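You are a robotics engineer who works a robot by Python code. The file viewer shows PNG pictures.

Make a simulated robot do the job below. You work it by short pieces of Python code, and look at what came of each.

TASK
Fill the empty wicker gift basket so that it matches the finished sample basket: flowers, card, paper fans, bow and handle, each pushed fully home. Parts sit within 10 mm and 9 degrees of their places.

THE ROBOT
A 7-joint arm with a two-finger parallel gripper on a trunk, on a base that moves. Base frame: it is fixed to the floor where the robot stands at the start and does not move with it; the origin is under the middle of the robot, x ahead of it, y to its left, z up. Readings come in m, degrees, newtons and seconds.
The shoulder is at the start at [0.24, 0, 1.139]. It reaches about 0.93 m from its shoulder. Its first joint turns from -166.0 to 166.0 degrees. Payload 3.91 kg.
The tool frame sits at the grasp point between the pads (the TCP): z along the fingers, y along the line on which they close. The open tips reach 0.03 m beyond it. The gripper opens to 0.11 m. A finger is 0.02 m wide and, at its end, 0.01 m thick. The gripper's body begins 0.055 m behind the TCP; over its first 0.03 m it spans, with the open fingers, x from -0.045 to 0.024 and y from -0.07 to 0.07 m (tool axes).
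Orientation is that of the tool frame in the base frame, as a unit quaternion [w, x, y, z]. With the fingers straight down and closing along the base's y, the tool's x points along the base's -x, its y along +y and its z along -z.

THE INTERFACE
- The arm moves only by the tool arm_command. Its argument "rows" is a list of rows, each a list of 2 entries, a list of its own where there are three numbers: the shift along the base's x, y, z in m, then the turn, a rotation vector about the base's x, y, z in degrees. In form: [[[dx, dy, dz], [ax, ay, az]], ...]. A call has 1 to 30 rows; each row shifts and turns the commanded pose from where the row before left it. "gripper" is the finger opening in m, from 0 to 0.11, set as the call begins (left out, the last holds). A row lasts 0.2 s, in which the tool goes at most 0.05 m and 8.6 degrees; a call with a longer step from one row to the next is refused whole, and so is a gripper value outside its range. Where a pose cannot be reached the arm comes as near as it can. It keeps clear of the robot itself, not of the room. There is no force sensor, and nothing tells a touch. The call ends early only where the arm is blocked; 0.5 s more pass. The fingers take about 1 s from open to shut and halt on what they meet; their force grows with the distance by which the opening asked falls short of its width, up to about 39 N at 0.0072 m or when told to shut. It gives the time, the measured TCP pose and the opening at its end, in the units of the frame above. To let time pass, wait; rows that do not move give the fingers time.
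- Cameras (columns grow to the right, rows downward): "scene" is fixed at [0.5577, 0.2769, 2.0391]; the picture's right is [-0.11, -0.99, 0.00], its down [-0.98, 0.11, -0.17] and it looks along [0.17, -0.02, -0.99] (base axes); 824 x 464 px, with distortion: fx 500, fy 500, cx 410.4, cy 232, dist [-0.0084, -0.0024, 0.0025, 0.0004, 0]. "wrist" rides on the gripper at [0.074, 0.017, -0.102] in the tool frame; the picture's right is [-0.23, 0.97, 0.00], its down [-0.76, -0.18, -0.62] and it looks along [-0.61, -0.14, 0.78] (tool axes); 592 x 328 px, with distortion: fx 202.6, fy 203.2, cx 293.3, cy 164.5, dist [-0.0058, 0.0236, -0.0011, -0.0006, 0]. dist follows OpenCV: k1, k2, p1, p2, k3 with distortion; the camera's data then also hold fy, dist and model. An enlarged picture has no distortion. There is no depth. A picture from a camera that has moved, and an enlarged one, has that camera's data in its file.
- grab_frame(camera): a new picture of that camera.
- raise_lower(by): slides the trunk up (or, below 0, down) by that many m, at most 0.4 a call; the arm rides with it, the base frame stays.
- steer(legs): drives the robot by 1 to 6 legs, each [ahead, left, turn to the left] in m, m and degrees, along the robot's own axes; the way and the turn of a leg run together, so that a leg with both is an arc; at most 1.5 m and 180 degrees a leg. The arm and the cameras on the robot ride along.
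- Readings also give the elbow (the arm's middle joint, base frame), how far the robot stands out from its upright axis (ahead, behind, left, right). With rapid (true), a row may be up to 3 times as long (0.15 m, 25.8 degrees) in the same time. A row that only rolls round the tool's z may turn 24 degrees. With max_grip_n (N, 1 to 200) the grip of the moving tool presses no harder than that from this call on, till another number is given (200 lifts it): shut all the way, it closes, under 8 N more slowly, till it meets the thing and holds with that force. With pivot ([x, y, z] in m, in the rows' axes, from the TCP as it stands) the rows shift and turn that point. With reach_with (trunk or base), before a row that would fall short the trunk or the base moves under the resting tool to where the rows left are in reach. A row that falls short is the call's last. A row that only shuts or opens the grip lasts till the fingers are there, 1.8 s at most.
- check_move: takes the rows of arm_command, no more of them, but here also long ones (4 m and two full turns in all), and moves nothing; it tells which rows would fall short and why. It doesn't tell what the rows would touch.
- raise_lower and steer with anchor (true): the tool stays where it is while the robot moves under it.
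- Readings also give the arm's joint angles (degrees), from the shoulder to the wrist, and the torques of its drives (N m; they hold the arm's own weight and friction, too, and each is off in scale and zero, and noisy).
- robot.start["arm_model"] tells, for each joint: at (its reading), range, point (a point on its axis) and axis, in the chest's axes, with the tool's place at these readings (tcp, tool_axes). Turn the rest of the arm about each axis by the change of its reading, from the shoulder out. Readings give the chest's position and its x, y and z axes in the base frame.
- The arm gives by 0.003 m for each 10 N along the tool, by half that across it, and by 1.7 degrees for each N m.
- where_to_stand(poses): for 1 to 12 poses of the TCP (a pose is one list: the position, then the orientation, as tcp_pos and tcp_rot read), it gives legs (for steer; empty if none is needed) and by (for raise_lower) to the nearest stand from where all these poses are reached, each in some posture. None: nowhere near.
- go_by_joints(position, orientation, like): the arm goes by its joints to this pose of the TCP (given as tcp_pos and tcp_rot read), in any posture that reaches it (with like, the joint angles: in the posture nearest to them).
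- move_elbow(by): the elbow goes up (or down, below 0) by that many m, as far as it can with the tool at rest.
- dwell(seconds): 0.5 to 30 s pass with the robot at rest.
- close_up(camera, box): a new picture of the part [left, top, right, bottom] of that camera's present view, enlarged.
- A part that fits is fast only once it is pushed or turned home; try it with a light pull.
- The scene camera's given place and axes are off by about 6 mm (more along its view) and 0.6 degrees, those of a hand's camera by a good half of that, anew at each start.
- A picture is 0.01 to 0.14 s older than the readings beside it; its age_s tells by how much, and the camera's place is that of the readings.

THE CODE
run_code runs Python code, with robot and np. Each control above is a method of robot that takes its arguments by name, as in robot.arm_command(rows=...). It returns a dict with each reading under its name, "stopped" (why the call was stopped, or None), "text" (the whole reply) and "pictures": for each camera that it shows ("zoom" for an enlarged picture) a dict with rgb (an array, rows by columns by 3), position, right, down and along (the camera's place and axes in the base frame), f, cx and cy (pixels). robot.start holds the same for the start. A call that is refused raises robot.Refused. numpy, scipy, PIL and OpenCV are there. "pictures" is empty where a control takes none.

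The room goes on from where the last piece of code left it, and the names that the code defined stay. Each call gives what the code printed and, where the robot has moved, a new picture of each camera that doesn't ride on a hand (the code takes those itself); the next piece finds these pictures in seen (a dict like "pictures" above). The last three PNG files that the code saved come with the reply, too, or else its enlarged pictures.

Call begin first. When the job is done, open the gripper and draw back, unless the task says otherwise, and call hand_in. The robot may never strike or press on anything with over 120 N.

Request:
begin()

```text
The code runs in /workdir/runs/start0.
time_s: 0.0
tcp_pos: [0.5046, -0.1525, 1.1872]
tcp_rot: [-0.001, 0.0, 1.0, 0.0]
finger_gap: 0.1101
joint angles: [-41.8, 112.3, 55.8, 124.8, 51.5, 102.1, 85.9]
joint torques: [-0.34, 10.33, -6.71, -4.78, 0.02, 0.05, -0.06]
elbow: [0.5008, 0.193, 1.2959]
trunk travel left (down, up): [-0.654, 0.028]
robot x, y, heading: [-0.0011, 0.0008, 0.0]
stands out: [0.582, 0.34, 0.34, 0.34]
chest position: [0.1405, 0.0009, 1.1391]
chest axes: [[1.0, 0.0, 0.0], [0.0, 1.0, 0.0], [0.0, 0.0, 1.0]]
at 0 s; pictures: scene
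```

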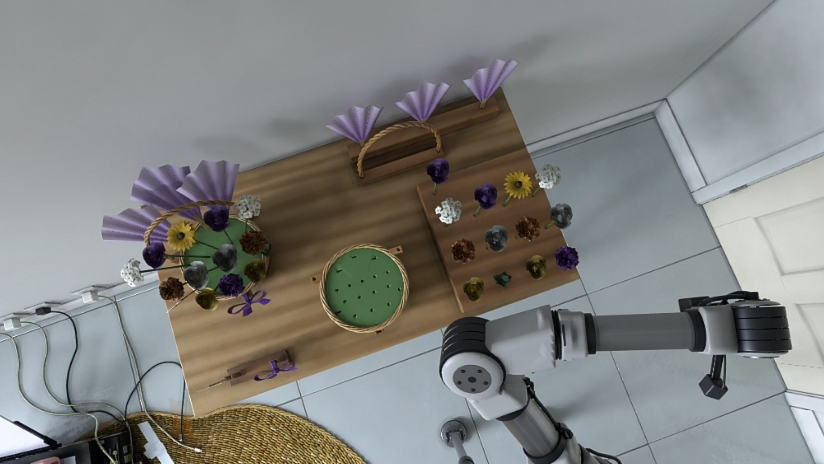

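```python
import json
print({k:v for k,v in robot.start.items() if k not in('pictures',)})
for b in [[90,140,290,330],[300,220,430,350],[410,140,600,320],[310,45,530,195],[190,330,320,410]]:
    r=robot.close_up(camera='scene',box=b)
    print(r['pictures'].keys(), r['pictures']['zoom']['rgb'].shape, {k:v for k,v in r['pictures']['zoom'].items() if k!='rgb'})
```

```text
{'stopped': None, 'text': 'time_s: 0.0\ntcp_pos: [0.5046, -0.1525, 1.1872]\ntcp_rot: [-0.001, 0.0, 1.0, 0.0]\nfinger_gap: 0.1101\njoint angles: [-41.8, 112.3, 55.8, 124.8, 51.5, 102.1, 85.9]\njoint torques: [-0.34, 10.33, -6.71, -4.78, 0.02, 0.05, -0.06]\nelbow: [0.5008, 0.193, 1.2959]\ntrunk travel left (down, up): [-0.654, 0.028]\nrobot x, y, heading: [-0.0011, 0.0008, 0.0]\nstands out: [0.582, 0.34, 0.34, 0.34]\nchest position: [0.1405, 0.0009, 1.1391]\nchest axes: [[1.0, 0.0, 0.0], [0.0, 1.0, 0.0], [0.0, 0.0, 1.0]]', 'time_s': 0.0, 'tcp_pos': [0.5046, -0.1525, 1.1872], 'tcp_rot': [-0.001, 0.0, 1.0, 0.0], 'finger_gap': 0.1101, 'joint angles': [-41.8, 112.3, 55.8, 124.8, 51.5, 102.1, 85.9], 'joint torques': [-0.34, 10.33, -6.71, -4.78, 0.02, 0.05, -0.06], 'elbow': [0.5008, 0.193, 1.2959], 'trunk travel left (down, up)': [-0.654, 0.028], 'robot x, y, heading': [-0.0011, 0.0008, 0.0], 'stands out': [0.582, 0.34, 0.34, 0.34], 'chest position': [0.1405, 0.0009, 1.1391], 'chest axes': [[1.0, 0.0, 0.0], [0.0, 1.0, 0.0], [0.0, 0.0, 1.0]], 'arm_model': {'at': [-41.85, 112.34, 55.78, 124.75, 51.47, 102.15, 85.88], 'range': [[-164.0, 164.0], [-66.0, 124.0], [-147.0, 147.0], [2.0, 147.0], [-164.0, 164.0], [-115.0, 115.0], [-172.0, 172.0]], 'point': [[0.1, 0.0, 0.1], [0.1, 0.0, 0.0], [0.1744, 0.0666, 0.0411], [0.3619, 0.1954, 0.1552], [0.3816, 0.0857, 0.2009], [0.3644, -0.153, 0.2525], [0.3644, -0.153, 0.1825]],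 'axis': [[0.0, 0.0, -1.0], [0.6672, -0.7449, 0.0], [0.689, 0.6171, 0.3801], [0.6093, -0.2092, -0.7648], [-0.0703, -0.975, 0.2106], [0.9974, -0.0719, -0.0001], [-0.0001, -0.0002, -1.0]], 'slides': [False, False, False, False, False, False, False], 'tcp': [0.3644, -0.153, 0.0475], 'tool_axes': [[-1.0, 0.0001, 0.0001], [0.0001, 1.0, -0.0002], [-0.0001, -0.0002, -1.0]]}}
dict_keys(['zoom']) (460, 824, 3) {'position': array([0.5577, 0.2769, 2.0391]), 'right': array([-0.1104, -0.9939,  0.    ]), 'down': array([-0.9793,  0.1087, -0.1709]), 'along': array([ 0.1699, -0.0189, -0.9853]), 'f': 1204.1, 'cx': 945.0, 'cy': 224.1, 'age_s': 0.101}
dict_keys(['zoom']) (460, 824, 3) {'position': array([0.5577, 0.2769, 2.0391]), 'right': array([-0.1104, -0.9939,  0.    ]), 'down': array([-0.9793,  0.1087, -0.1709]), 'along': array([ 0.1699, -0.0189, -0.9853]), 'f': 1768.8, 'cx': 572.6, 'cy': 42.8, 'age_s': 0.101}
dict_keys(['zoom']) (460, 824, 3) {'position': array([0.5577, 0.2769, 2.0391]), 'right': array([-0.1104, -0.9939,  0.    ]), 'down': array([-0.9793,  0.1087, -0.1709]), 'along': array([ 0.1699, -0.0189, -0.9853]), 'f': 1275.1, 'cx': 170.2, 'cy': 235.6, 'age_s': 0.101}
dict_keys(['zoom']) (460, 824, 3) {'position': array([0.5577, 0.2769, 2.0391]), 'right': array([-0.1104, -0.9939,  0.    ]), 'down': array([-0.9793,  0.1087, -0.1709]), 'along': array([ 0.1699, -0.0189, -0.9853]), 'f': 1523.6, 'cx': 382.8, 'cy': 572.5, 'age_s': 0.101}
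dict_keys(['zoom']) (460, 824, 3) {'position': array([0.5577, 0.2769, 2.0391]), 'right': array([-0.1104, -0.9939,  0.    ]), 'down': array([-0.9793,  0.1087, -0.1709]), 'along': array([ 0.1699, -0.0189, -0.9853]), 'f': 2874.6, 'cx': 1306.4, 'cy': -562.8, 'age_s': 0.101}
at 0 s; pictures: 004_zoom.png, 005_zoom.png, 006_zoom.png
```

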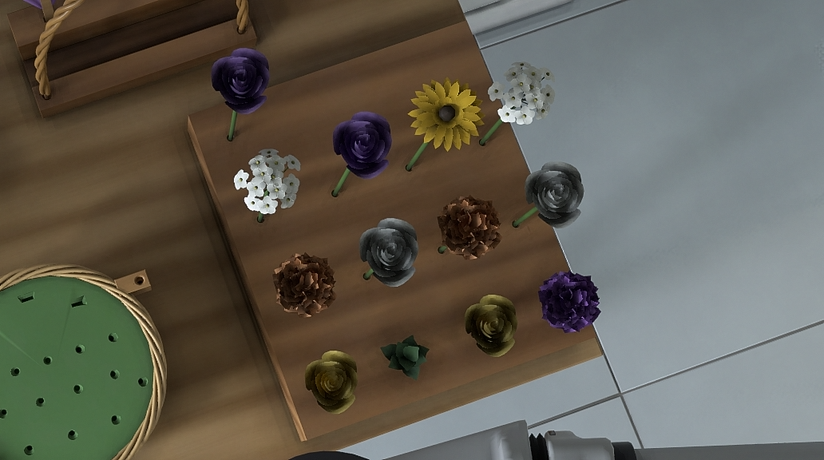

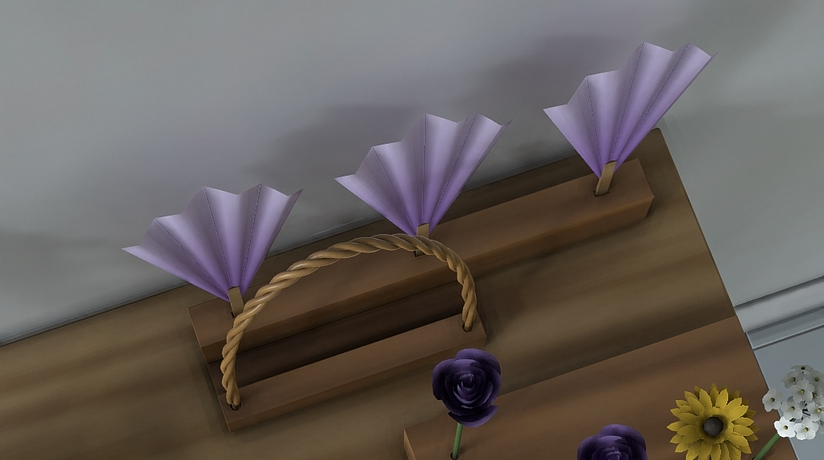

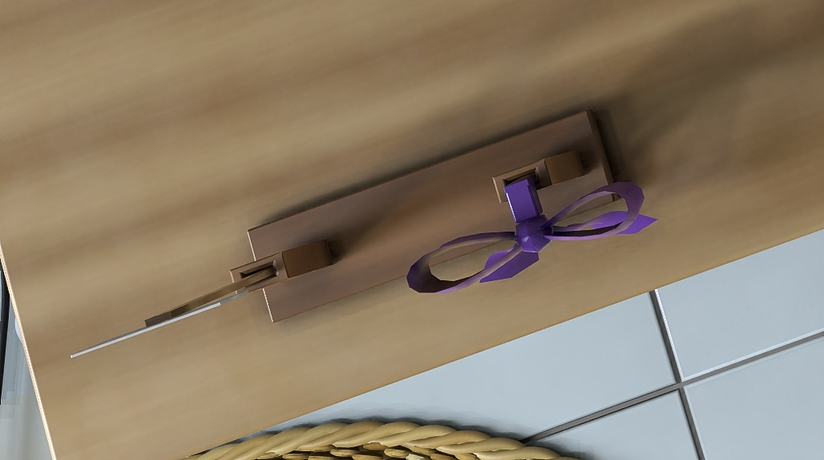

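```python
for b in [[95,150,285,325],[150,200,280,320],[305,235,425,340]]:
    r=robot.close_up(camera='scene',box=b)
    print({k:v for k,v in r['pictures']['zoom'].items() if k!='rgb'})
```

```text
{'position': array([0.5577, 0.2769, 2.0391]), 'right': array([-0.1104, -0.9939,  0.    ]), 'down': array([-0.9793,  0.1087, -0.1709]), 'along': array([ 0.1699, -0.0189, -0.9853]), 'f': 1307.9, 'cx': 990.9, 'cy': 216.9, 'age_s': 0.101}
{'position': array([0.5577, 0.2769, 2.0391]), 'right': array([-0.1104, -0.9939,  0.    ]), 'down': array([-0.9793,  0.1087, -0.1709]), 'along': array([ 0.1699, -0.0189, -0.9853]), 'f': 1910.5, 'cx': 1160.3, 'cy': 123.9, 'age_s': 0.101}
{'position': array([0.5577, 0.2769, 2.0391]), 'right': array([-0.1104, -0.9939,  0.    ]), 'down': array([-0.9793,  0.1087, -0.1709]), 'along': array([ 0.1699, -0.0189, -0.9853]), 'f': 2192.6, 'cx': 611.1, 'cy': -13.1, 'age_s': 0.101}
at 0 s; pictures: 007_zoom.png, 008_zoom.png, 009_zoom.png
```

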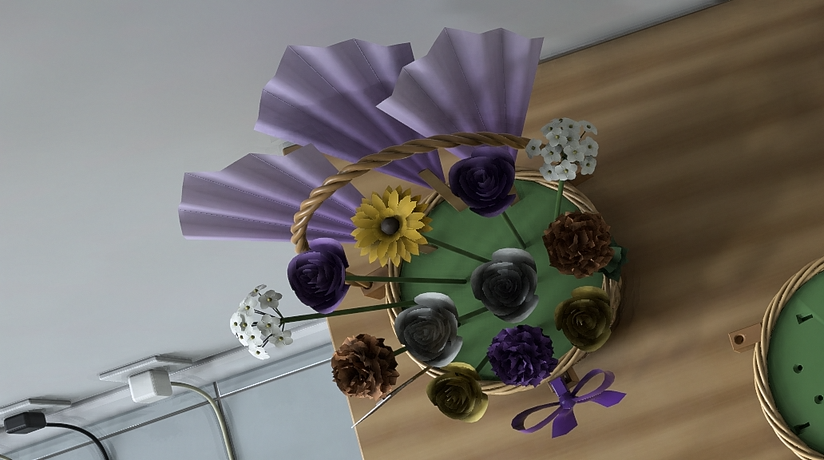

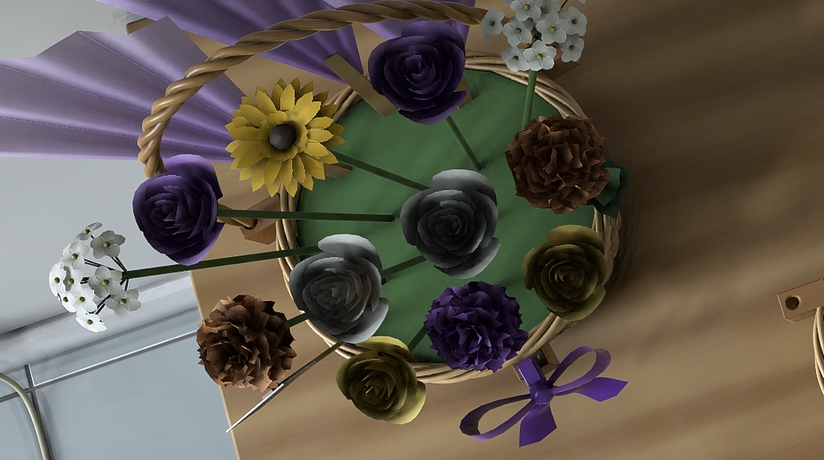

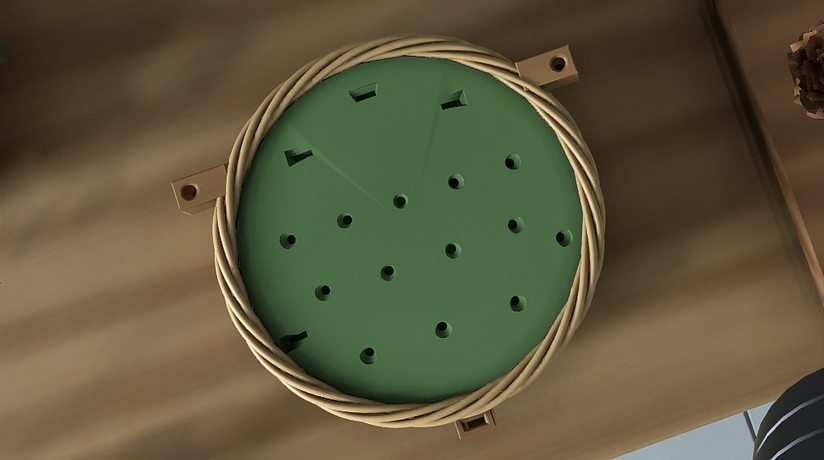

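```python
import cv2, pickle, os, time
from scipy.spatial.transform import Rotation as Rot
from PIL import Image
np.set_printoptions(precision=4,suppress=True,linewidth=150)
def q2R(q): return Rot.from_quat([q[1],q[2],q[3],q[0]]).as_matrix()
def R2q(R):
    q=Rot.from_matrix(R).as_quat(); return [float(q[3]),float(q[0]),float(q[1]),float(q[2])]
def unit(v): v=np.array(v,float); return v/np.linalg.norm(v)
r=robot.grab_frame(camera='wrist')
print(r['text']); print({k:v for k,v in r['pictures']['wrist'].items() if k!='rgb'})
Image.fromarray(r['pictures']['wrist']['rgb']).resize((1184,656),Image.LANCZOS).save('w.png')
print({k:v for k,v in robot.start['pictures']['scene'].items() if k!='rgb'})
print([m for m in dir(robot) if not m.startswith('_')])
```

```text
taken
{'position': array([ 0.4315, -0.1362,  1.2889]), 'right': array([ 0.227 ,  0.9739, -0.0005]), 'down': array([ 0.7621, -0.1772,  0.6228]), 'along': array([ 0.6065, -0.1418, -0.7824]), 'f': 202.6, 'cx': 293.3, 'cy': 164.5, 'fy': 203.2, 'dist': array([-0.0058,  0.0236, -0.0011, -0.0006,  0.    ]), 'model': 'radial', 'age_s': 0.106}
{'position': array([0.5577, 0.2769, 2.0391]), 'right': array([-0.1104, -0.9939,  0.    ]), 'down': array([-0.9793,  0.1087, -0.1709]), 'along': array([ 0.1699, -0.0189, -0.9853]), 'f': 500.0, 'cx': 410.4, 'cy': 232.0, 'fy': 500.0, 'dist': array([-0.0084, -0.0024,  0.0025,  0.0004,  0.    ]), 'model': 'radial', 'age_s': 0.101}
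['Refused', 'start']
at 0 s; pictures: w.png
```

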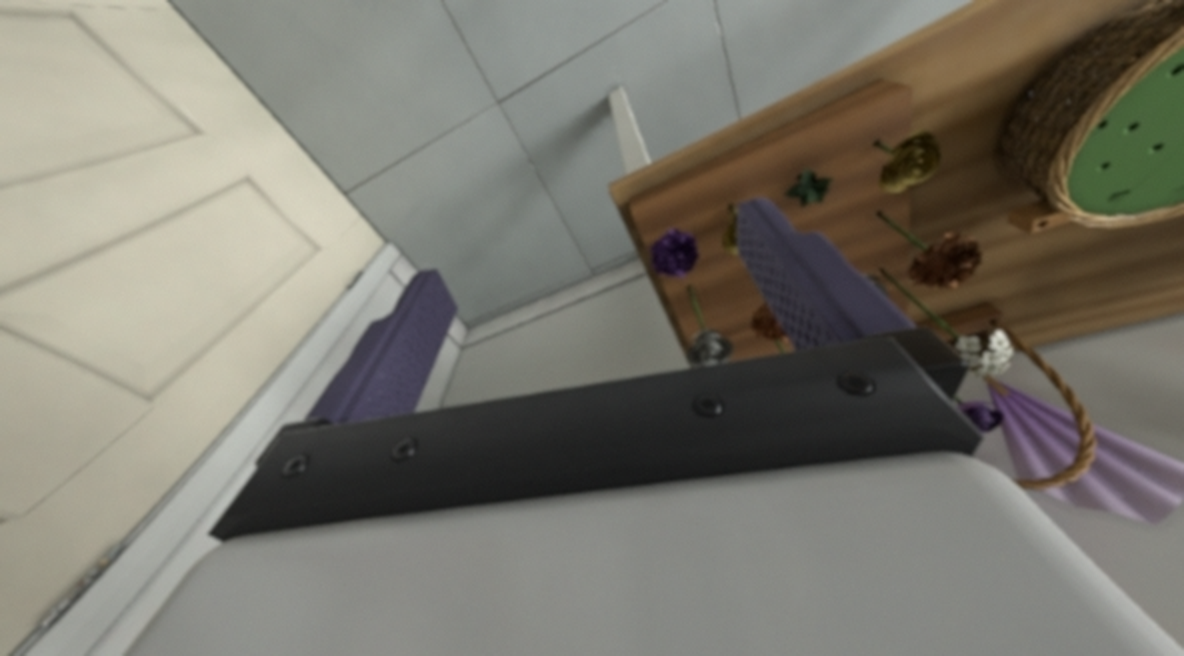

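```python
t=time.time()
r=robot.close_up(camera='wrist',box=[310,30,500,135])
print(time.time()-t, r['pictures']['zoom']['rgb'].shape,{k:v for k,v in r['pictures']['zoom'].items() if k!='rgb'})
r=robot.close_up(camera='wrist',box=[493,20,592,75])
print(time.time()-t, r['pictures']['zoom']['rgb'].shape,{k:v for k,v in r['pictures']['zoom'].items() if k!='rgb'})
print(os.listdir('.'), os.cpu_count())
```

```text
1.2114012241363525 (328, 592, 3) {'position': array([ 0.4315, -0.1362,  1.2889]), 'right': array([ 0.227 ,  0.9739, -0.0005]), 'down': array([ 0.7621, -0.1772,  0.6228]), 'along': array([ 0.6065, -0.1418, -0.7824]), 'f': 633.9, 'cx': -48.0, 'cy': 417.8, 'age_s': 0.106}
2.1635289192199707 (328, 592, 3) {'position': array([ 0.4315, -0.1362,  1.2889]), 'right': array([ 0.227 ,  0.9739, -0.0005]), 'down': array([ 0.7621, -0.1772,  0.6228]), 'along': array([ 0.6065, -0.1418, -0.7824]), 'f': 1172.3, 'cx': -1060.1, 'cy': 802.2, 'age_s': 0.106}
['now.json', '.link', '.new', '.mark', 'w.png', '.shown', 'printed.txt', 'pics'] 2
at 0 s; pictures: 011_zoom.png, 012_zoom.png
```

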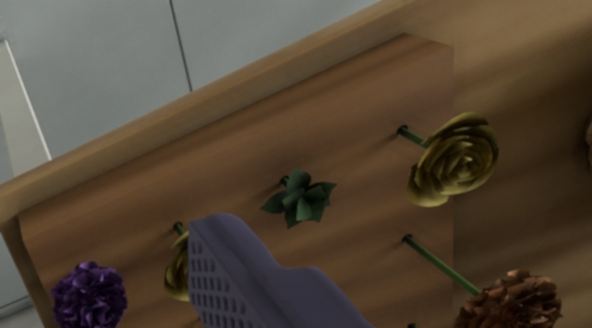

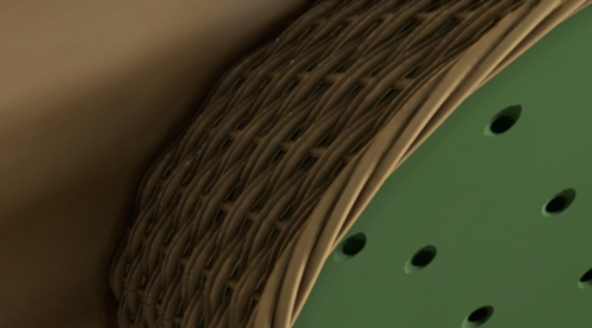

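```python
lib = r'''
import numpy as np, cv2, pickle, os, time
from scipy.spatial.transform import Rotation as Rot
from scipy.optimize import least_squares
from PIL import Image
def q2R(q): return Rot.from_quat([q[1],q[2],q[3],q[0]]).as_matrix()
def R2q(R):
    q=Rot.from_matrix(R).as_quat(); return [float(q[3]),float(q[0]),float(q[1]),float(q[2])]
def unit(v): v=np.array(v,float); return v/np.linalg.norm(v)
def rv(v): return Rot.from_rotvec(np.radians(v)).as_matrix()
def rvec(R): return np.degrees(Rot.from_matrix(R).as_rotvec())
def ang(a,b): return float(np.degrees(np.arccos(np.clip(unit(a)@unit(b),-1,1))))
def camR(p):
    M=np.array([p['right'],p['down'],p['along']],float).T
    U,_,Vt=np.linalg.svd(M); return U@Vt
def camK(p): return np.array([[p['f'],0,p['cx']],[0,p.get('fy',p['f']),p['cy']],[0,0,1.]])
def proj(p,X):
    X=np.array(X,float); one=X.ndim==1
    Xc=(np.atleast_2d(X)-p['position'])@camR(p)
    if 'dist' in p:
        uv=cv2.projectPoints(Xc.reshape(-1,1,3),np.zeros(3),np.zeros(3),camK(p),np.array(p['dist'],float))[0].reshape(-1,2)
    else:
        uv=(Xc/Xc[:,2:])@camK(p).T; uv=uv[:,:2]
    return uv[0] if one else uv
def ray(p,uv):
    uv=np.array(uv,float)
    if 'dist' in p:
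        n=cv2.undistortPointsIter(uv.reshape(1,1,2),camK(p),np.array(p['dist'],float),None,None,(3,50,1e-9)).ravel()
    else: n=np.array([(uv[0]-p['cx'])/p['f'],(uv[1]-p['cy'])/p.get('fy',p['f'])])
    return unit(camR(p)@np.array([n[0],n[1],1]))
def onz(p,uv,z):
    d=ray(p,uv); return p['position']+d*(z-p['position'][2])/d[2]
def onplane(p,uv,p0,n):
    d=ray(p,uv); return p['position']+d*((np.array(p0)-p['position'])@n)/(d@n)
def tri(obs):
    A=np.zeros((3,3));b=np.zeros(3)
    for p,uv in obs:
        d=ray(p,uv);M=np.eye(3)-np.outer(d,d);A+=M;b+=M@p['position']
    X=np.linalg.solve(A,b)
    res=[np.linalg.norm(np.cross(X-p['position'],ray(p,uv))) for p,uv in obs]
    return X,np.array(res)*1000
'''
open('lib1.py','w').write(lib); exec(lib)
S0=robot.start['pictures']['scene']
W0=robot.grab_frame(camera='wrist')['pictures']['wrist']
print(tri([(S0,(585,293)),(W0,(305,92.5))]))
z=tri([(S0,(585,293)),(W0,(305,92.5))])[0][2]
for n,uv in dict(fr=(585,293),fl=(195,417),br=(503,87),bm=(240,172),lm=(160,285)).items(): print(n,onz(S0,uv,z))
```

```text
(array([ 0.5762, -0.1415,  0.86  ]), array([6.3332, 6.3332]))
fr [ 0.5719 -0.1365  0.86  ]
fl [0.3951 0.7832 0.86  ]
br [ 1.1051 -0.0193  0.86  ]
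bm [0.9557 0.6527 0.86  ]
lm [0.7009 0.8546 0.86  ]
at 0 s; pictures: none, as the robot has not moved
```

```python
print('white',tri([(S0,(449,211)),(W0,(492,176))]))
print('brown',tri([(S0,(463,250)),(W0,(473,130))]))
print('olive',tri([(S0,(474,289)),(W0,(456,81))]))
print('succ',tri([(S0,(503,279)),(W0,(404,94))]))
print('purp',tri([(S0,(567,258)),(W0,(337,127))]))
print('handle top',tri([(S0,(402,125)),(W0,(544,222))]))
print('lug',tri([(S0,(398.5,249.5)),(W0,(523,111))]))
lib2=r'''
def tool(yaw,pitch,roll=0):
    y,p=np.radians([yaw,pitch])
    z=np.array([np.cos(p)*np.cos(y),np.cos(p)*np.sin(y),-np.sin(p)])
    x=np.array([np.sin(p)*np.cos(y),np.sin(p)*np.sin(y),np.cos(p)])
    return np.array([x,np.cross(z,x),z]).T@rv([0,0,roll])
class St: pass
st=St()
def upd(r):
    st.r=r; st.p=np.array(r['tcp_pos']); st.R=q2R(r['tcp_rot']); st.q=np.array(r['joint angles']); st.gap=r['finger_gap']; st.tq=np.array(r['joint torques'])
    if r.get('stopped'): print('STOPPED:',r['stopped'])
    return r
def info():
    r=st.r; print('t',r['time_s'],'tcp',st.p,'z',st.R[:,2],'x',st.R[:,0],'gap',st.gap,'\n q',st.q,'elbow',r['elbow'],'base',r['robot x, y, heading'],'chest z',r['chest position'][2])
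def mkrows(p0,R0,p1,R1,step=0.03,astep=6):
    d=np.array(p1,float)-p0; a=rvec(R1@R0.T)
    n=max(1,int(np.ceil(max(np.linalg.norm(d)/step,np.linalg.norm(a)/astep))))
    return [[(d/n).tolist(),(a/n).tolist()] for _ in range(n)]
def send(rows,**kw):
    for i in range(0,len(rows),30):
        r=upd(robot.arm_command(rows=rows[i:i+30],**kw))
        if r.get('stopped'): raise RuntimeError('stopped: '+str(r['stopped']))
    return r
def move(p=None,R=None,step=0.03,astep=6,**kw):
    p=st.p if p is None else np.array(p,float); R=st.R if R is None else R
    return send(mkrows(st.p,st.R,p,R,step,astep),**kw)
def path(poses,step=0.03,astep=6,**kw):
    rows=[];p0,R0=st.p,st.R
    for p,R in poses:
        rows+=mkrows(p0,R0,p,R,step,astep);p0,R0=np.array(p,float),R
    return send(rows,**kw)
def check(poses,p0=None,R0=None):
    rows=[];p0,R0=st.p,st.R
    for p,R in poses:
        rows+=mkrows(p0,R0,p,R,4,170);p0,R0=np.array(p,float),R
    return robot.check_move(rows=rows)['text']
Z3=[[0,0,0],[0,0,0]]
def grip(w,n=1,**kw): return send([Z3]*n,gripper=w,**kw)
'''
open('lib2.py','w').write(lib2); exec(lib2)
upd(robot.start); info()
print(robot.where_to_stand(poses=[[0.55,0.2,1.25]+R2q(tool(11,50)),[0.7,0.0,0.95]+R2q(tool(11,0)),[0.64,0.38,1.0]+R2q(tool(11,0))])['text'])
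```

```text
white (array([0.772 , 0.1713, 0.9976]), array([1.664, 1.664]))
brown (array([0.6915, 0.1466, 0.9509]), array([1.5294, 1.5294]))
olive (array([0.6085, 0.1264, 0.9035]), array([0.8036, 0.8036]))
succ (array([0.6253, 0.0521, 0.873 ]), array([0.755, 0.755]))
purp (array([ 0.6538, -0.0934,  0.9028]), array([0.9564, 0.9564]))
handle top (array([0.9357, 0.2709, 1.0282]), array([33.8561, 33.8561]))
lug (array([0.7191, 0.287 , 0.8806]), array([0.1572, 0.1572]))
t 0.0 tcp [ 0.5046 -0.1525  1.1872] z [-0.002  0.    -1.   ] x [-1.     0.     0.002] gap 0.1101 
 q [-41.8 112.3  55.8 124.8  51.5 102.1  85.9] elbow [0.5008, 0.193, 1.2959] base [-0.0011, 0.0008, 0.0] chest z 1.1391
legs: []
by: 0.0
at 0 s; pictures: scene
```

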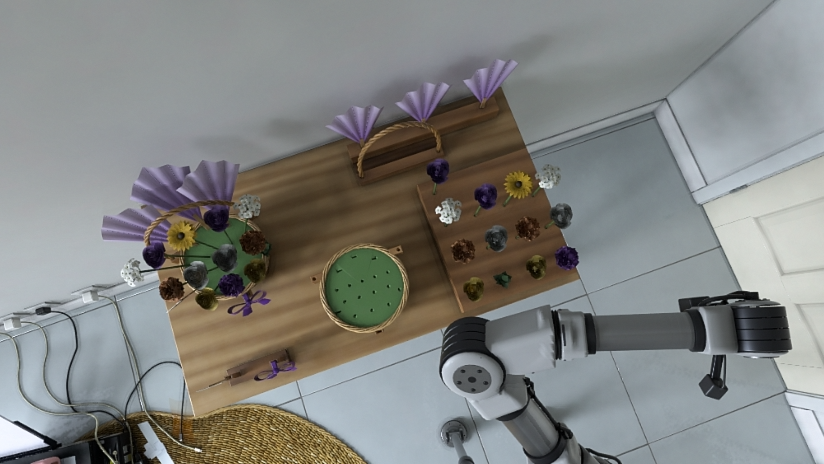

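```python
lib3=r'''
AM=robot.start['arm_model']
_at=np.array(AM['at']);_pt=np.array(AM['point']);_ax=np.array([unit(a) for a in AM['axis']]);QR=np.array(AM['range'])
_tcp=np.array(AM['tcp']);_tR=np.array(AM['tool_axes']).T
def fk_chest(q):
    R=np.eye(3);t=np.zeros(3);pts=[];axs=[]
    for i in range(7):
        pts.append(R@_pt[i]+t);axs.append(R@_ax[i])
        Ri=rv(_ax[i]*(q[i]-_at[i])); ti=_pt[i]-Ri@_pt[i]
        t=R@ti+t;R=R@Ri
    return R@_tcp+t,R@_tR,np.array(pts),np.array(axs)
def chest(r=None):
    r=r or st.r
    return np.array(r['chest position']),np.array(r['chest axes']).T
def fk(q,ch=None):
    c,Rc=ch or chest()
    p,R,pts,axs=fk_chest(q)
    return Rc@p+c,Rc@R,pts@Rc.T+c,axs@Rc.T
def ik(p,R,q0,ch=None,w=1e-4,margin=3):
    ch=ch or chest()
    lo=QR[:,0]+margin;hi=QR[:,1]-margin
    def f(q):
        pp,RR,_,_=fk(q,ch)
        return np.r_[(pp-p)*10,np.radians(rvec(RR@R.T)),w*(q-q0)]
    s=least_squares(f,np.clip(q0,lo+.1,hi-.1),bounds=(lo,hi),max_nfev=100)
    pp,RR,pts,_=fk(s.x,ch)
    return s.x,np.linalg.norm(pp-p),np.linalg.norm(rvec(RR@R.T)),pts
'''
open('lib3.py','w').write(lib3); exec(lib3)
for a in fk_chest(np.zeros(7)): print(a)
print(fk(st.q)[:2])
rng=np.random.default_rng(0)
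ch=(np.array([0.14*np.cos(np.radians(11))-0.04,0.2+0.14*np.sin(np.radians(11)),1.139]),rv([0,0,11]))
for P,Rr in [([0.64,0.38,0.95],tool(11,15)),([0.7,0.0,0.9],tool(11,15))]:
    for k in range(10):
        q,e,ea,pts=ik(np.array(P),Rr,rng.uniform(QR[:,0],QR[:,1])*0.7,ch)
        if e<2e-3: print(q.round(0),pts[3].round(3))
    print()
```

```text
[ 0.1001 -0.0001 -0.925 ]
[[-1.      0.0001  0.    ]
 [ 0.0001  1.     -0.0001]
 [-0.     -0.0001 -1.    ]]
[[ 0.1     0.      0.1   ]
 [ 0.1     0.      0.    ]
 [ 0.1001 -0.     -0.108 ]
 [ 0.1353 -0.0001 -0.36  ]
 [ 0.1001 -0.0001 -0.4752]
 [ 0.1001 -0.0001 -0.72  ]
 [ 0.1001 -0.0001 -0.79  ]]
[[ 0.      0.     -1.    ]
 [ 0.     -1.      0.    ]
 [-0.     -0.     -1.    ]
 [ 0.     -1.      0.    ]
 [ 0.0001 -0.0001 -1.    ]
 [-0.0001 -1.      0.0001]
 [ 0.     -0.0001 -1.    ]]
(array([ 0.5047, -0.1524,  1.1863]), array([[-1.    ,  0.0017, -0.0002],
       [ 0.0017,  1.    , -0.0008],
       [ 0.0002, -0.0008, -1.    ]]))
[ 89. -63. -69. 142.   8. -58. 111.] [0.16  0.56  0.964]
[  89.  -63.  -65.  141. -161.   58.  -75.] [0.159 0.559 0.962]
[  89.  -63.  -65.  141. -161.   58.  -75.] [0.159 0.559 0.962]
[-98. -40.  69. 142. 161.  70.  53.] [0.298 0.047 0.855]
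[  89.  -63.  -65.  141. -161.   58.  -75.] [0.159 0.559 0.962]
[ -92.  -31.   69.  142.  -16.  -67. -139.] [0.266 0.085 0.823]
[ -26.   -8.   15.  142.  -12.  -60. -169.] [0.187 0.227 0.778]
[ -26.   -8.   15.  142.  -12.  -60. -169.] [0.187 0.228 0.778]
[ -26.   -8.   15.  142.  -12.  -60. -169.] [0.187 0.227 0.778]
[-97. -38.  69. 142. 161.  69.  51.] [0.293 0.053 0.849]

[  63.   10.  -11.  112. -123.   68.  -45.] [0.26  0.173 0.791]
[ 118.   34.  -83.  112. -113.   42.  -29.] [0.17  0.04  0.842]
[ -9.  29.  79. 112.  41. -89. 116.] [0.378 0.277 0.828]
[ 43.  10.  11. 112.  55. -71. 133.] [0.274 0.188 0.791]
[  82.   11.  -31.  112. -122.   65.  -43.] [0.246 0.157 0.792]
[   8.  101.  129.  112.  154.  101. -136.] [0.554 0.236 1.185]
[ 28.  11.  29. 112.  54. -74. 131.] [0.287 0.201 0.792]
[ -64.  -63.   77.  114.   49.  -15. -169.] [ 0.145 -0.069  0.969]
[103.  17. -58. 112.  61. -59. 141.] [0.22  0.123 0.8  ]
[ 45.  10.   9. 112.  55. -71. 133.] [0.273 0.186 0.791]
at 0 s; pictures: none, as the robot has not moved
```

```python
upd(robot.steer(legs=[[0,0,11],[-0.02,0.12,0]])); info()
P=np.array([0.52,0.25,1.22]);Rr=tool(11,60)
q,e,ea,pts=ik(P,Rr,st.q+np.array([0,0,0,0,0,0,-170]));print(q,e,ea,pts[3])
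print(check([(st.p,tool(11,90)@rv([0,0,90])),(st.p,tool(11,90)),(P,Rr)]))
print(check([(st.p,tool(11,90)@rv([0,0,-90])),(st.p,tool(11,90)),(P,Rr)]))
```

```text
t 2.2 tcp [0.4814 0.0665 1.1875] z [ 0.0024 -0.0038 -1.    ] x [-0.9816 -0.1912 -0.0016] gap 0.1101 
 q [-41.9 112.3  55.8 124.8  51.5 102.1  85.9] elbow [0.4108, 0.4054, 1.2965] base [-0.0438, 0.1167, 11.3] chest z 1.1393
[-70.3966  99.3676  42.0086 133.3151  77.0955 105.3762 -66.2955] 9.439456190093705e-07 0.001349354986338085 [0.2677 0.5088 1.2232]
every row is in reach
would fall short: row 2, 3 (row 2: joint 6, 7 at its end (1 is at the shoulder); short by 0.002 m and 83.0 degrees; another posture of the arm reaches the last pose; with reach_with the robot looks for a place from which the rows are in reach)
at 2 s; pictures: scene
```

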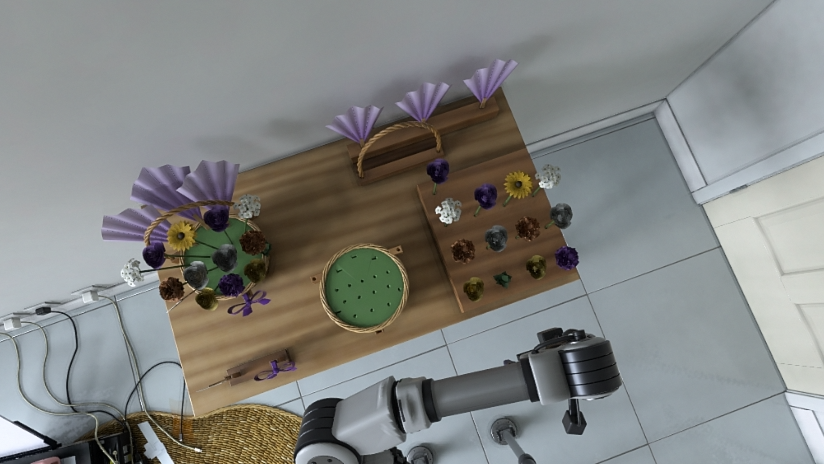

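```python
lib4=r'''
VIEWS={}
def vview(name,target,f=600,W=1200,H=800,cam='wrist',zoom=None,up=None,base=None,save=True):
    """virtual pinhole picture aimed at target, stitched from close-ups"""
    b=base or robot.grab_frame(camera=cam)['pictures'][cam]
    h0,w0=b['rgb'].shape[:2]
    al=unit(np.array(target,float)-b['position'])
    if up is None: up=np.array([0,0,1.])+0.3*np.array([0.98,0.19,0])
    rt=unit(np.cross(al,up));dn=np.cross(al,rt)
    v=dict(position=np.array(b['position']),right=rt,down=dn,along=al,f=float(f),cx=(W-1)/2,cy=(H-1)/2,cam=cam,camR=camR(b),tcp=(st.p.copy(),st.R.copy()),q=st.q.copy())
    uu,vv=np.meshgrid(np.arange(W),np.arange(H))
    D=np.stack([(uu-v['cx'])/f,(vv-v['cy'])/f,np.ones_like(uu,float)],-1)@camR(v).T@camR(b)
    ok=D[...,2]>0.05; N=D[...,:2]/np.maximum(D[...,2:],0.05)
    su=N[...,0]*b['f']+b['cx'];sv=N[...,1]*b['f']+b['cy']
    r2=(N**2).sum(-1);k=b['dist'];dd=1+k[0]*r2+k[1]*r2*r2
    du=N[...,0]*dd*b['f']+b['cx'];dv=N[...,1]*dd*b['fy']+b['cy']
    ok&=(du>=0)&(du<w0)&(dv>=0)&(dv<h0)&(r2<4)
    img=cv2.remap(b['rgb'],du.astype('f4'),dv.astype('f4'),cv2.INTER_LINEAR); img[~ok]=0
    if cam=='wrist': ok&=dv<(240-du*0.09)
    zoom=min(6,zoom or f/b['f'])
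    if ok.any() and zoom>1.1:
        tw,th=w0/zoom,h0/zoom
        u0,u1,v0,v1=du[ok].min(),du[ok].max(),dv[ok].min(),dv[ok].max()
        nu=max(1,int(np.ceil((u1-u0)/(tw*.9))));nv=max(1,int(np.ceil((v1-v0)/(th*.9))))
        best=np.full((H,W),-1.)
        for i in range(nu):
            for j in range(nv):
                cu=u0+(u1-u0)*(i+.5)/nu;cv_=v0+(v1-v0)*(j+.5)/nv
                if not (ok&(abs(du-cu)<(u1-u0)/nu/2)&(abs(dv-cv_)<(v1-v0)/nv/2)).any(): continue
                cu=np.clip(cu,tw/2,w0-tw/2);cv_=np.clip(cv_,th/2,h0-th/2)
                z=robot.close_up(camera=cam,box=[int(max(0,round(cu-tw/2))),int(max(0,round(cv_-th/2))),int(min(w0,round(cu+tw/2))),int(min(h0,round(cv_+th/2)))])['pictures']['zoom']
                zh,zw=z['rgb'].shape[:2]
                zu=N[...,0]*z['f']+z['cx'];zv=N[...,1]*z['f']+z['cy']
                m=np.minimum(np.minimum(zu,zw-1-zu),np.minimum(zv,zh-1-zv))
                sel=(m>best)&(m>=0)&(D[...,2]>0.05)
                t=cv2.remap(z['rgb'],zu.astype('f4'),zv.astype('f4'),cv2.INTER_CUBIC)
                img[sel]=t[sel];best[sel]=m[sel]
    v['rgb']=img;VIEWS[name]=v
    os.makedirs('views',exist_ok=True);pickle.dump(v,open('views/%s.pk'%name,'wb'))
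    if save: show(img,name)
    return v
def show(img,name='o',g=0.8):
    Image.fromarray((255*(np.clip(img,0,255)/255.)**g).astype('u1')).save(name+'.png')
CAMT=np.array([0.074,0.017,-0.102])
def lookpose(target,yaw,elev,dist,off=22):
    """tool pose that puts the camera dist from target, looking down by elev"""
    R=tool(yaw,elev-off); d=tool(yaw,elev)[:,2]
    return np.array(target)-d*dist-R@CAMT,R
'''
open('lib4.py','w').write(lib4); exec(lib4)
path([(st.p,tool(11,90)@rv([0,0,90])),(st.p,tool(11,90)),(P,Rr)],astep=8); info()
t=time.time()
v=vview('a1',[0.66,0.33,0.88],f=450,W=1400,H=700);print(time.time()-t)
```

```text
t 9.4 tcp [0.5181 0.2493 1.2185] z [ 0.4956  0.0915 -0.8637] x [0.8482 0.163  0.5039] gap 0.1101 
 q [-76.2 103.9  43.9 133.8  74.4  98.1 -64.4] elbow [0.2342, 0.5075, 1.2511] base [-0.0438, 0.1168, 11.3] chest z 1.1393
9.566532135009766
at 9 s; pictures: scene, a1.png
```

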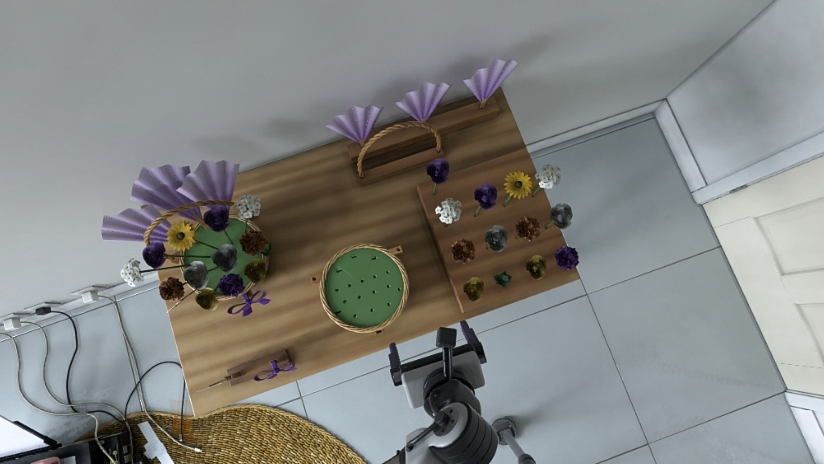

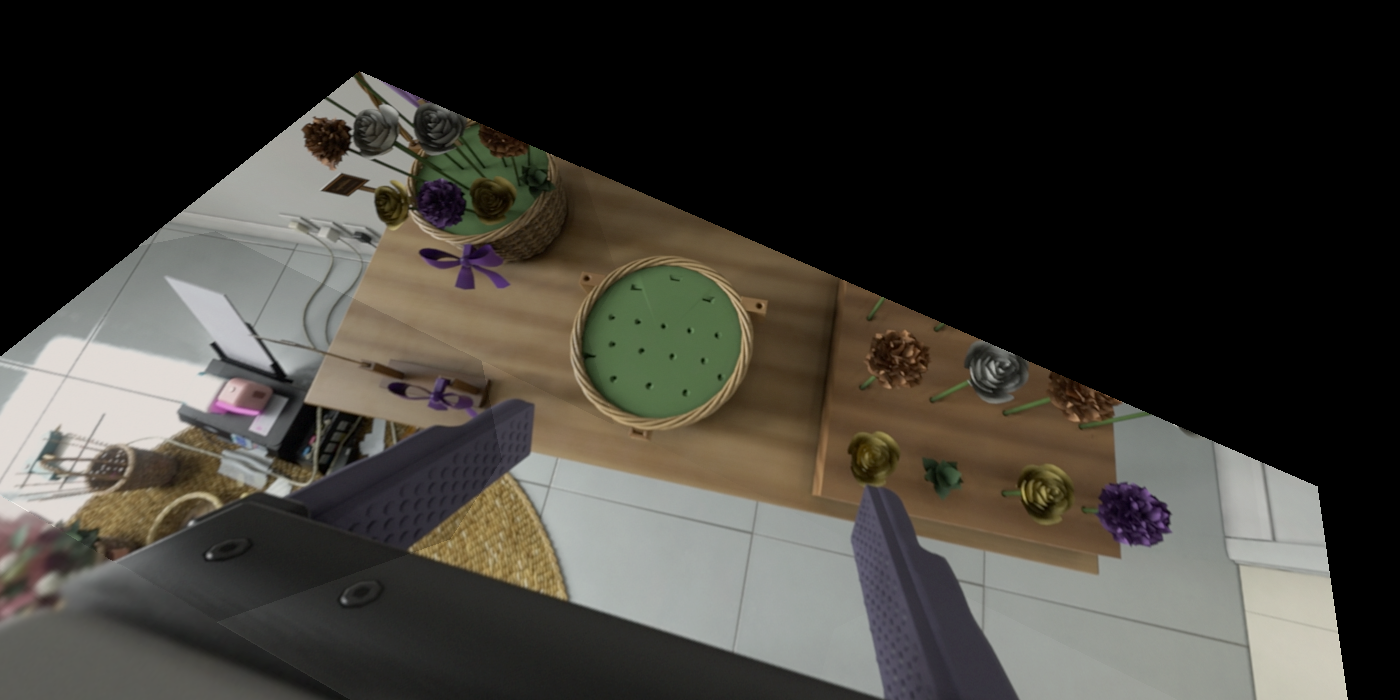

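```python
a1=VIEWS['a1']
for n,s,w in [('card tl',(203,391),(254,337)),('bow knot',(276,370),(438,394)),('sbow',(247,303),(465,261)),('s brownL',(171,289),(328,140)),('s greyL',(195,273),(376,130)),('s purp',(231,284),(441,203)),('lugL',(314,279),(586,278)),('lugR',(398.5,249.5),(759,305)),('tbl fl',(195,417),(305,403)),('tbl fr',(585,293),(1098,574)),('rack fl',(463,312),(813,496)),('rack fr',(579,279),(1120,557))]:
    print(n,tri([(S0,s),(a1,w)]))
```

```text
card tl (array([0.4672, 0.7221, 0.9601]), array([8.5369, 8.5369]))
bow knot (array([0.4861, 0.5988, 0.8452]), array([9.7496, 9.7496]))
sbow (array([0.6425, 0.6444, 0.8775]), array([7.9561, 7.9561]))
s brownL (array([0.6793, 0.7651, 0.9926]), array([5.6525, 5.6525]))
s greyL (array([0.7051, 0.7097, 1.0023]), array([5.0336, 5.0336]))
s purp (array([0.6809, 0.6583, 0.9389]), array([5.1566, 5.1566]))
lugL (array([0.6757, 0.4819, 0.8995]), array([6.0102, 6.0102]))
lugR (array([0.7129, 0.2858, 0.9281]), array([0.7255, 0.7255]))
tbl fl (array([0.3915, 0.8245, 0.7668]), array([9.3012, 9.3012]))
tbl fr (array([ 0.5971, -0.1399,  0.8152]), array([27.2486, 27.2486]))
rack fl (array([0.5634, 0.1633, 0.8973]), array([6.9377, 6.9377]))
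rack fr (array([ 0.6218, -0.1212,  0.857 ]), array([17.5606, 17.5606]))
at 9 s; pictures: none, as the robot has not moved
```

```python
BC=np.array([0.65,0.37,0.88])
p,R=lookpose(BC,11,75,0.30);print(p,check([(p,R)]))
move(p,R);info()
v=vview('b1',BC,f=900,W=1100,H=900)
p,R=lookpose(BC,11,45,0.33);print(p,check([(p,R)]))
move(p,R);info()
v=vview('b2',BC,f=900,W=1100,H=800)
```

```text
[0.5728 0.3723 1.0438] every row is in reach
t 11.5 tcp [0.5719 0.3722 1.0433] z [ 0.5847  0.1117 -0.8035] x [0.7886 0.154  0.5953] gap 0.1101 
 q [-90.2  81.1  73.3 137.6 109.6  81.7 -44.8] elbow [0.1557, 0.52, 1.0937] base [-0.0438, 0.1167, 11.3] chest z 1.1393
[0.4815 0.3546 1.0054] would fall short: row 1 (row 1: joint 4 at its end (1 is at the shoulder); short by 0.069 m and 21.0 degrees; the last pose is in reach with the trunk moved by -0.3 m; with reach_with the robot looks for a place from which the rows are in reach)
t 12.3 tcp [0.5456 0.367  1.0317] z [ 0.7028  0.1393 -0.6976] x [0.6843 0.1356 0.7165] gap 0.1101 
 q [-99.4  74.9  77.4 146.5 120.   76.1 -44.1] elbow [0.1045, 0.5059, 1.0499] base [-0.0438, 0.1167, 11.3] chest z 1.1393
at 12 s; pictures: scene, b1.png, b2.png
```

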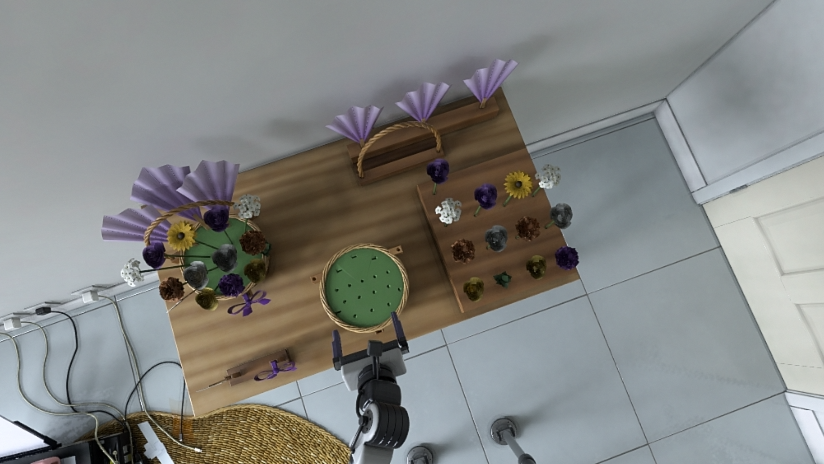

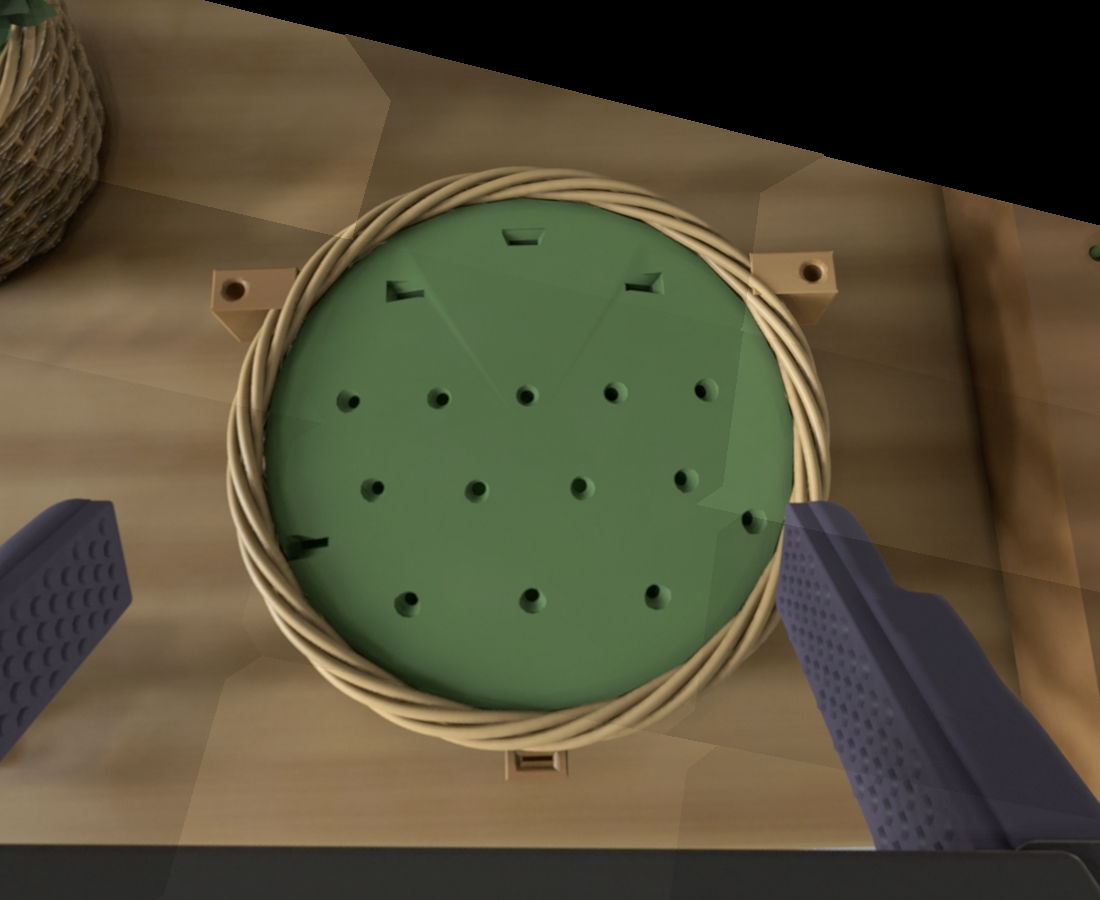

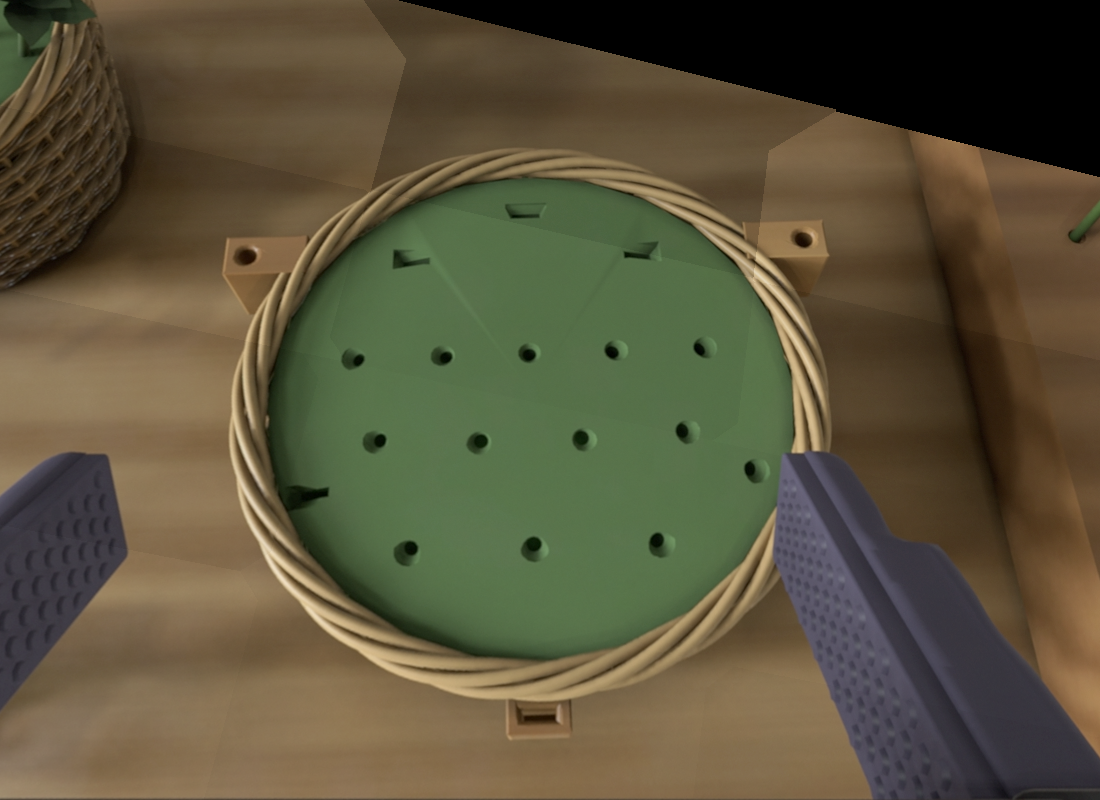

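```python
lib2b=r'''
def path(poses,step=0.03,astep=6,chk=True,**kw):
    rows=[];p0,R0=st.p,st.R
    if chk:
        c=check(poses)
        if 'every row' not in c: raise RuntimeError(c)
    for p,R in poses:
        rows+=mkrows(p0,R0,p,R,step,astep);p0,R0=np.array(p,float),R
    r=send(rows,**kw)
    e=np.linalg.norm(st.p-p0);ea=np.linalg.norm(rvec(st.R@R0.T))
    if e>0.004 or ea>1.5: print('OFF by',(st.p-p0)*1000,ea)
    return r
def move(p=None,R=None,**kw):
    return path([(st.p if p is None else np.array(p,float),st.R if R is None else R)],**kw)
'''
open('lib2b.py','w').write(lib2b); exec(lib2b)
path([(np.array([0.53,0.3,1.25]),tool(11,65)),(np.array([0.45,-0.15,1.25]),tool(-40,85)),(np.array([0.3,-0.33,1.25]),tool(-79,90))]);info()
r=robot.grab_frame(camera='wrist');show(cv2.resize(r['pictures']['wrist']['rgb'],None,fx=2,fy=2,interpolation=cv2.INTER_CUBIC),'w')
```

```text
OFF by [-2.8  2.7  4. ] 0.23253579259464513
t 19.6 tcp [ 0.2972 -0.3273  1.254 ] z [ 0.0031 -0.0025 -1.    ] x [ 0.1901 -0.9818  0.0031] gap 0.1101 
 q [ 42.1 119.   72.8  80.4  62.7 109.5 -41.6] elbow [0.4399, -0.0214, 1.3214] base [-0.0438, 0.1167, 11.3] chest z 1.1391
at 20 s; pictures: scene, w.png
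```

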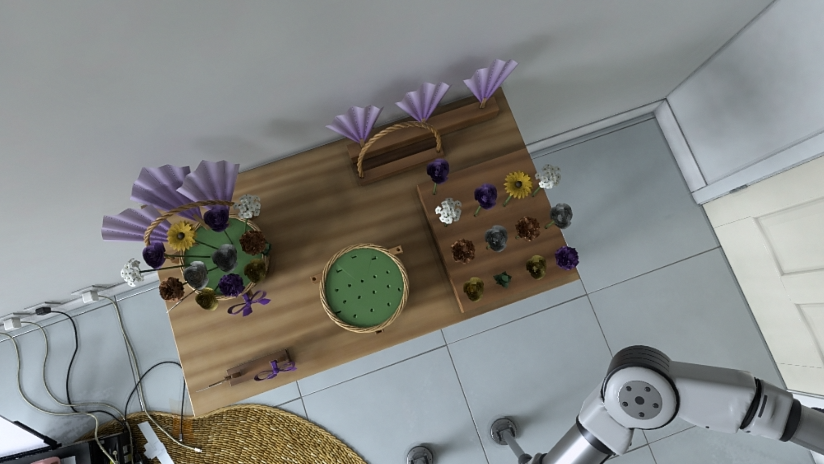

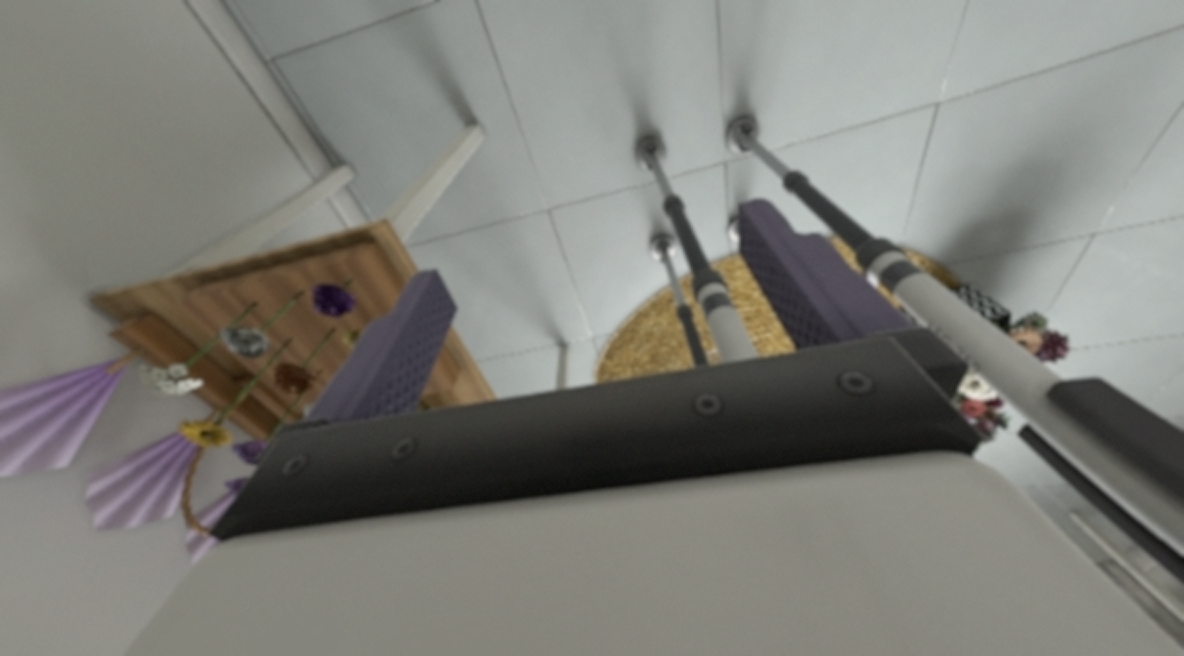

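```python
w=r['pictures']['wrist']
for n,uv,z in [('vase',(962,292),0),('foot1',(650,150),0),('foot2',(742,133),0),('foot3',(663,247),0),('flower',(1060,345),0.35),('leg',(472,130),0),('edge',(1180,200),0),('edge',(1180,400),0)]: print(n,onz(w,np.array(uv)/2,z))
v=vview('back',[-0.6,0.45,0.2],f=500,W=1000,H=700,up=[0,0,1])
```

```text
vase [-1.1515  0.5444  0.    ]
foot1 [ 0.1085 -0.0414  0.    ]
foot2 [-0.1723 -0.0793  0.    ]
foot3 [ 0.0409  0.2977 -0.    ]
flower [-1.1748  0.5187  0.35  ]
leg [ 0.6584 -0.1199  0.    ]
edge [-1.5951  0.2201  0.    ]
edge [-2.3695  1.1956  0.    ]
at 20 s; pictures: back.png
```

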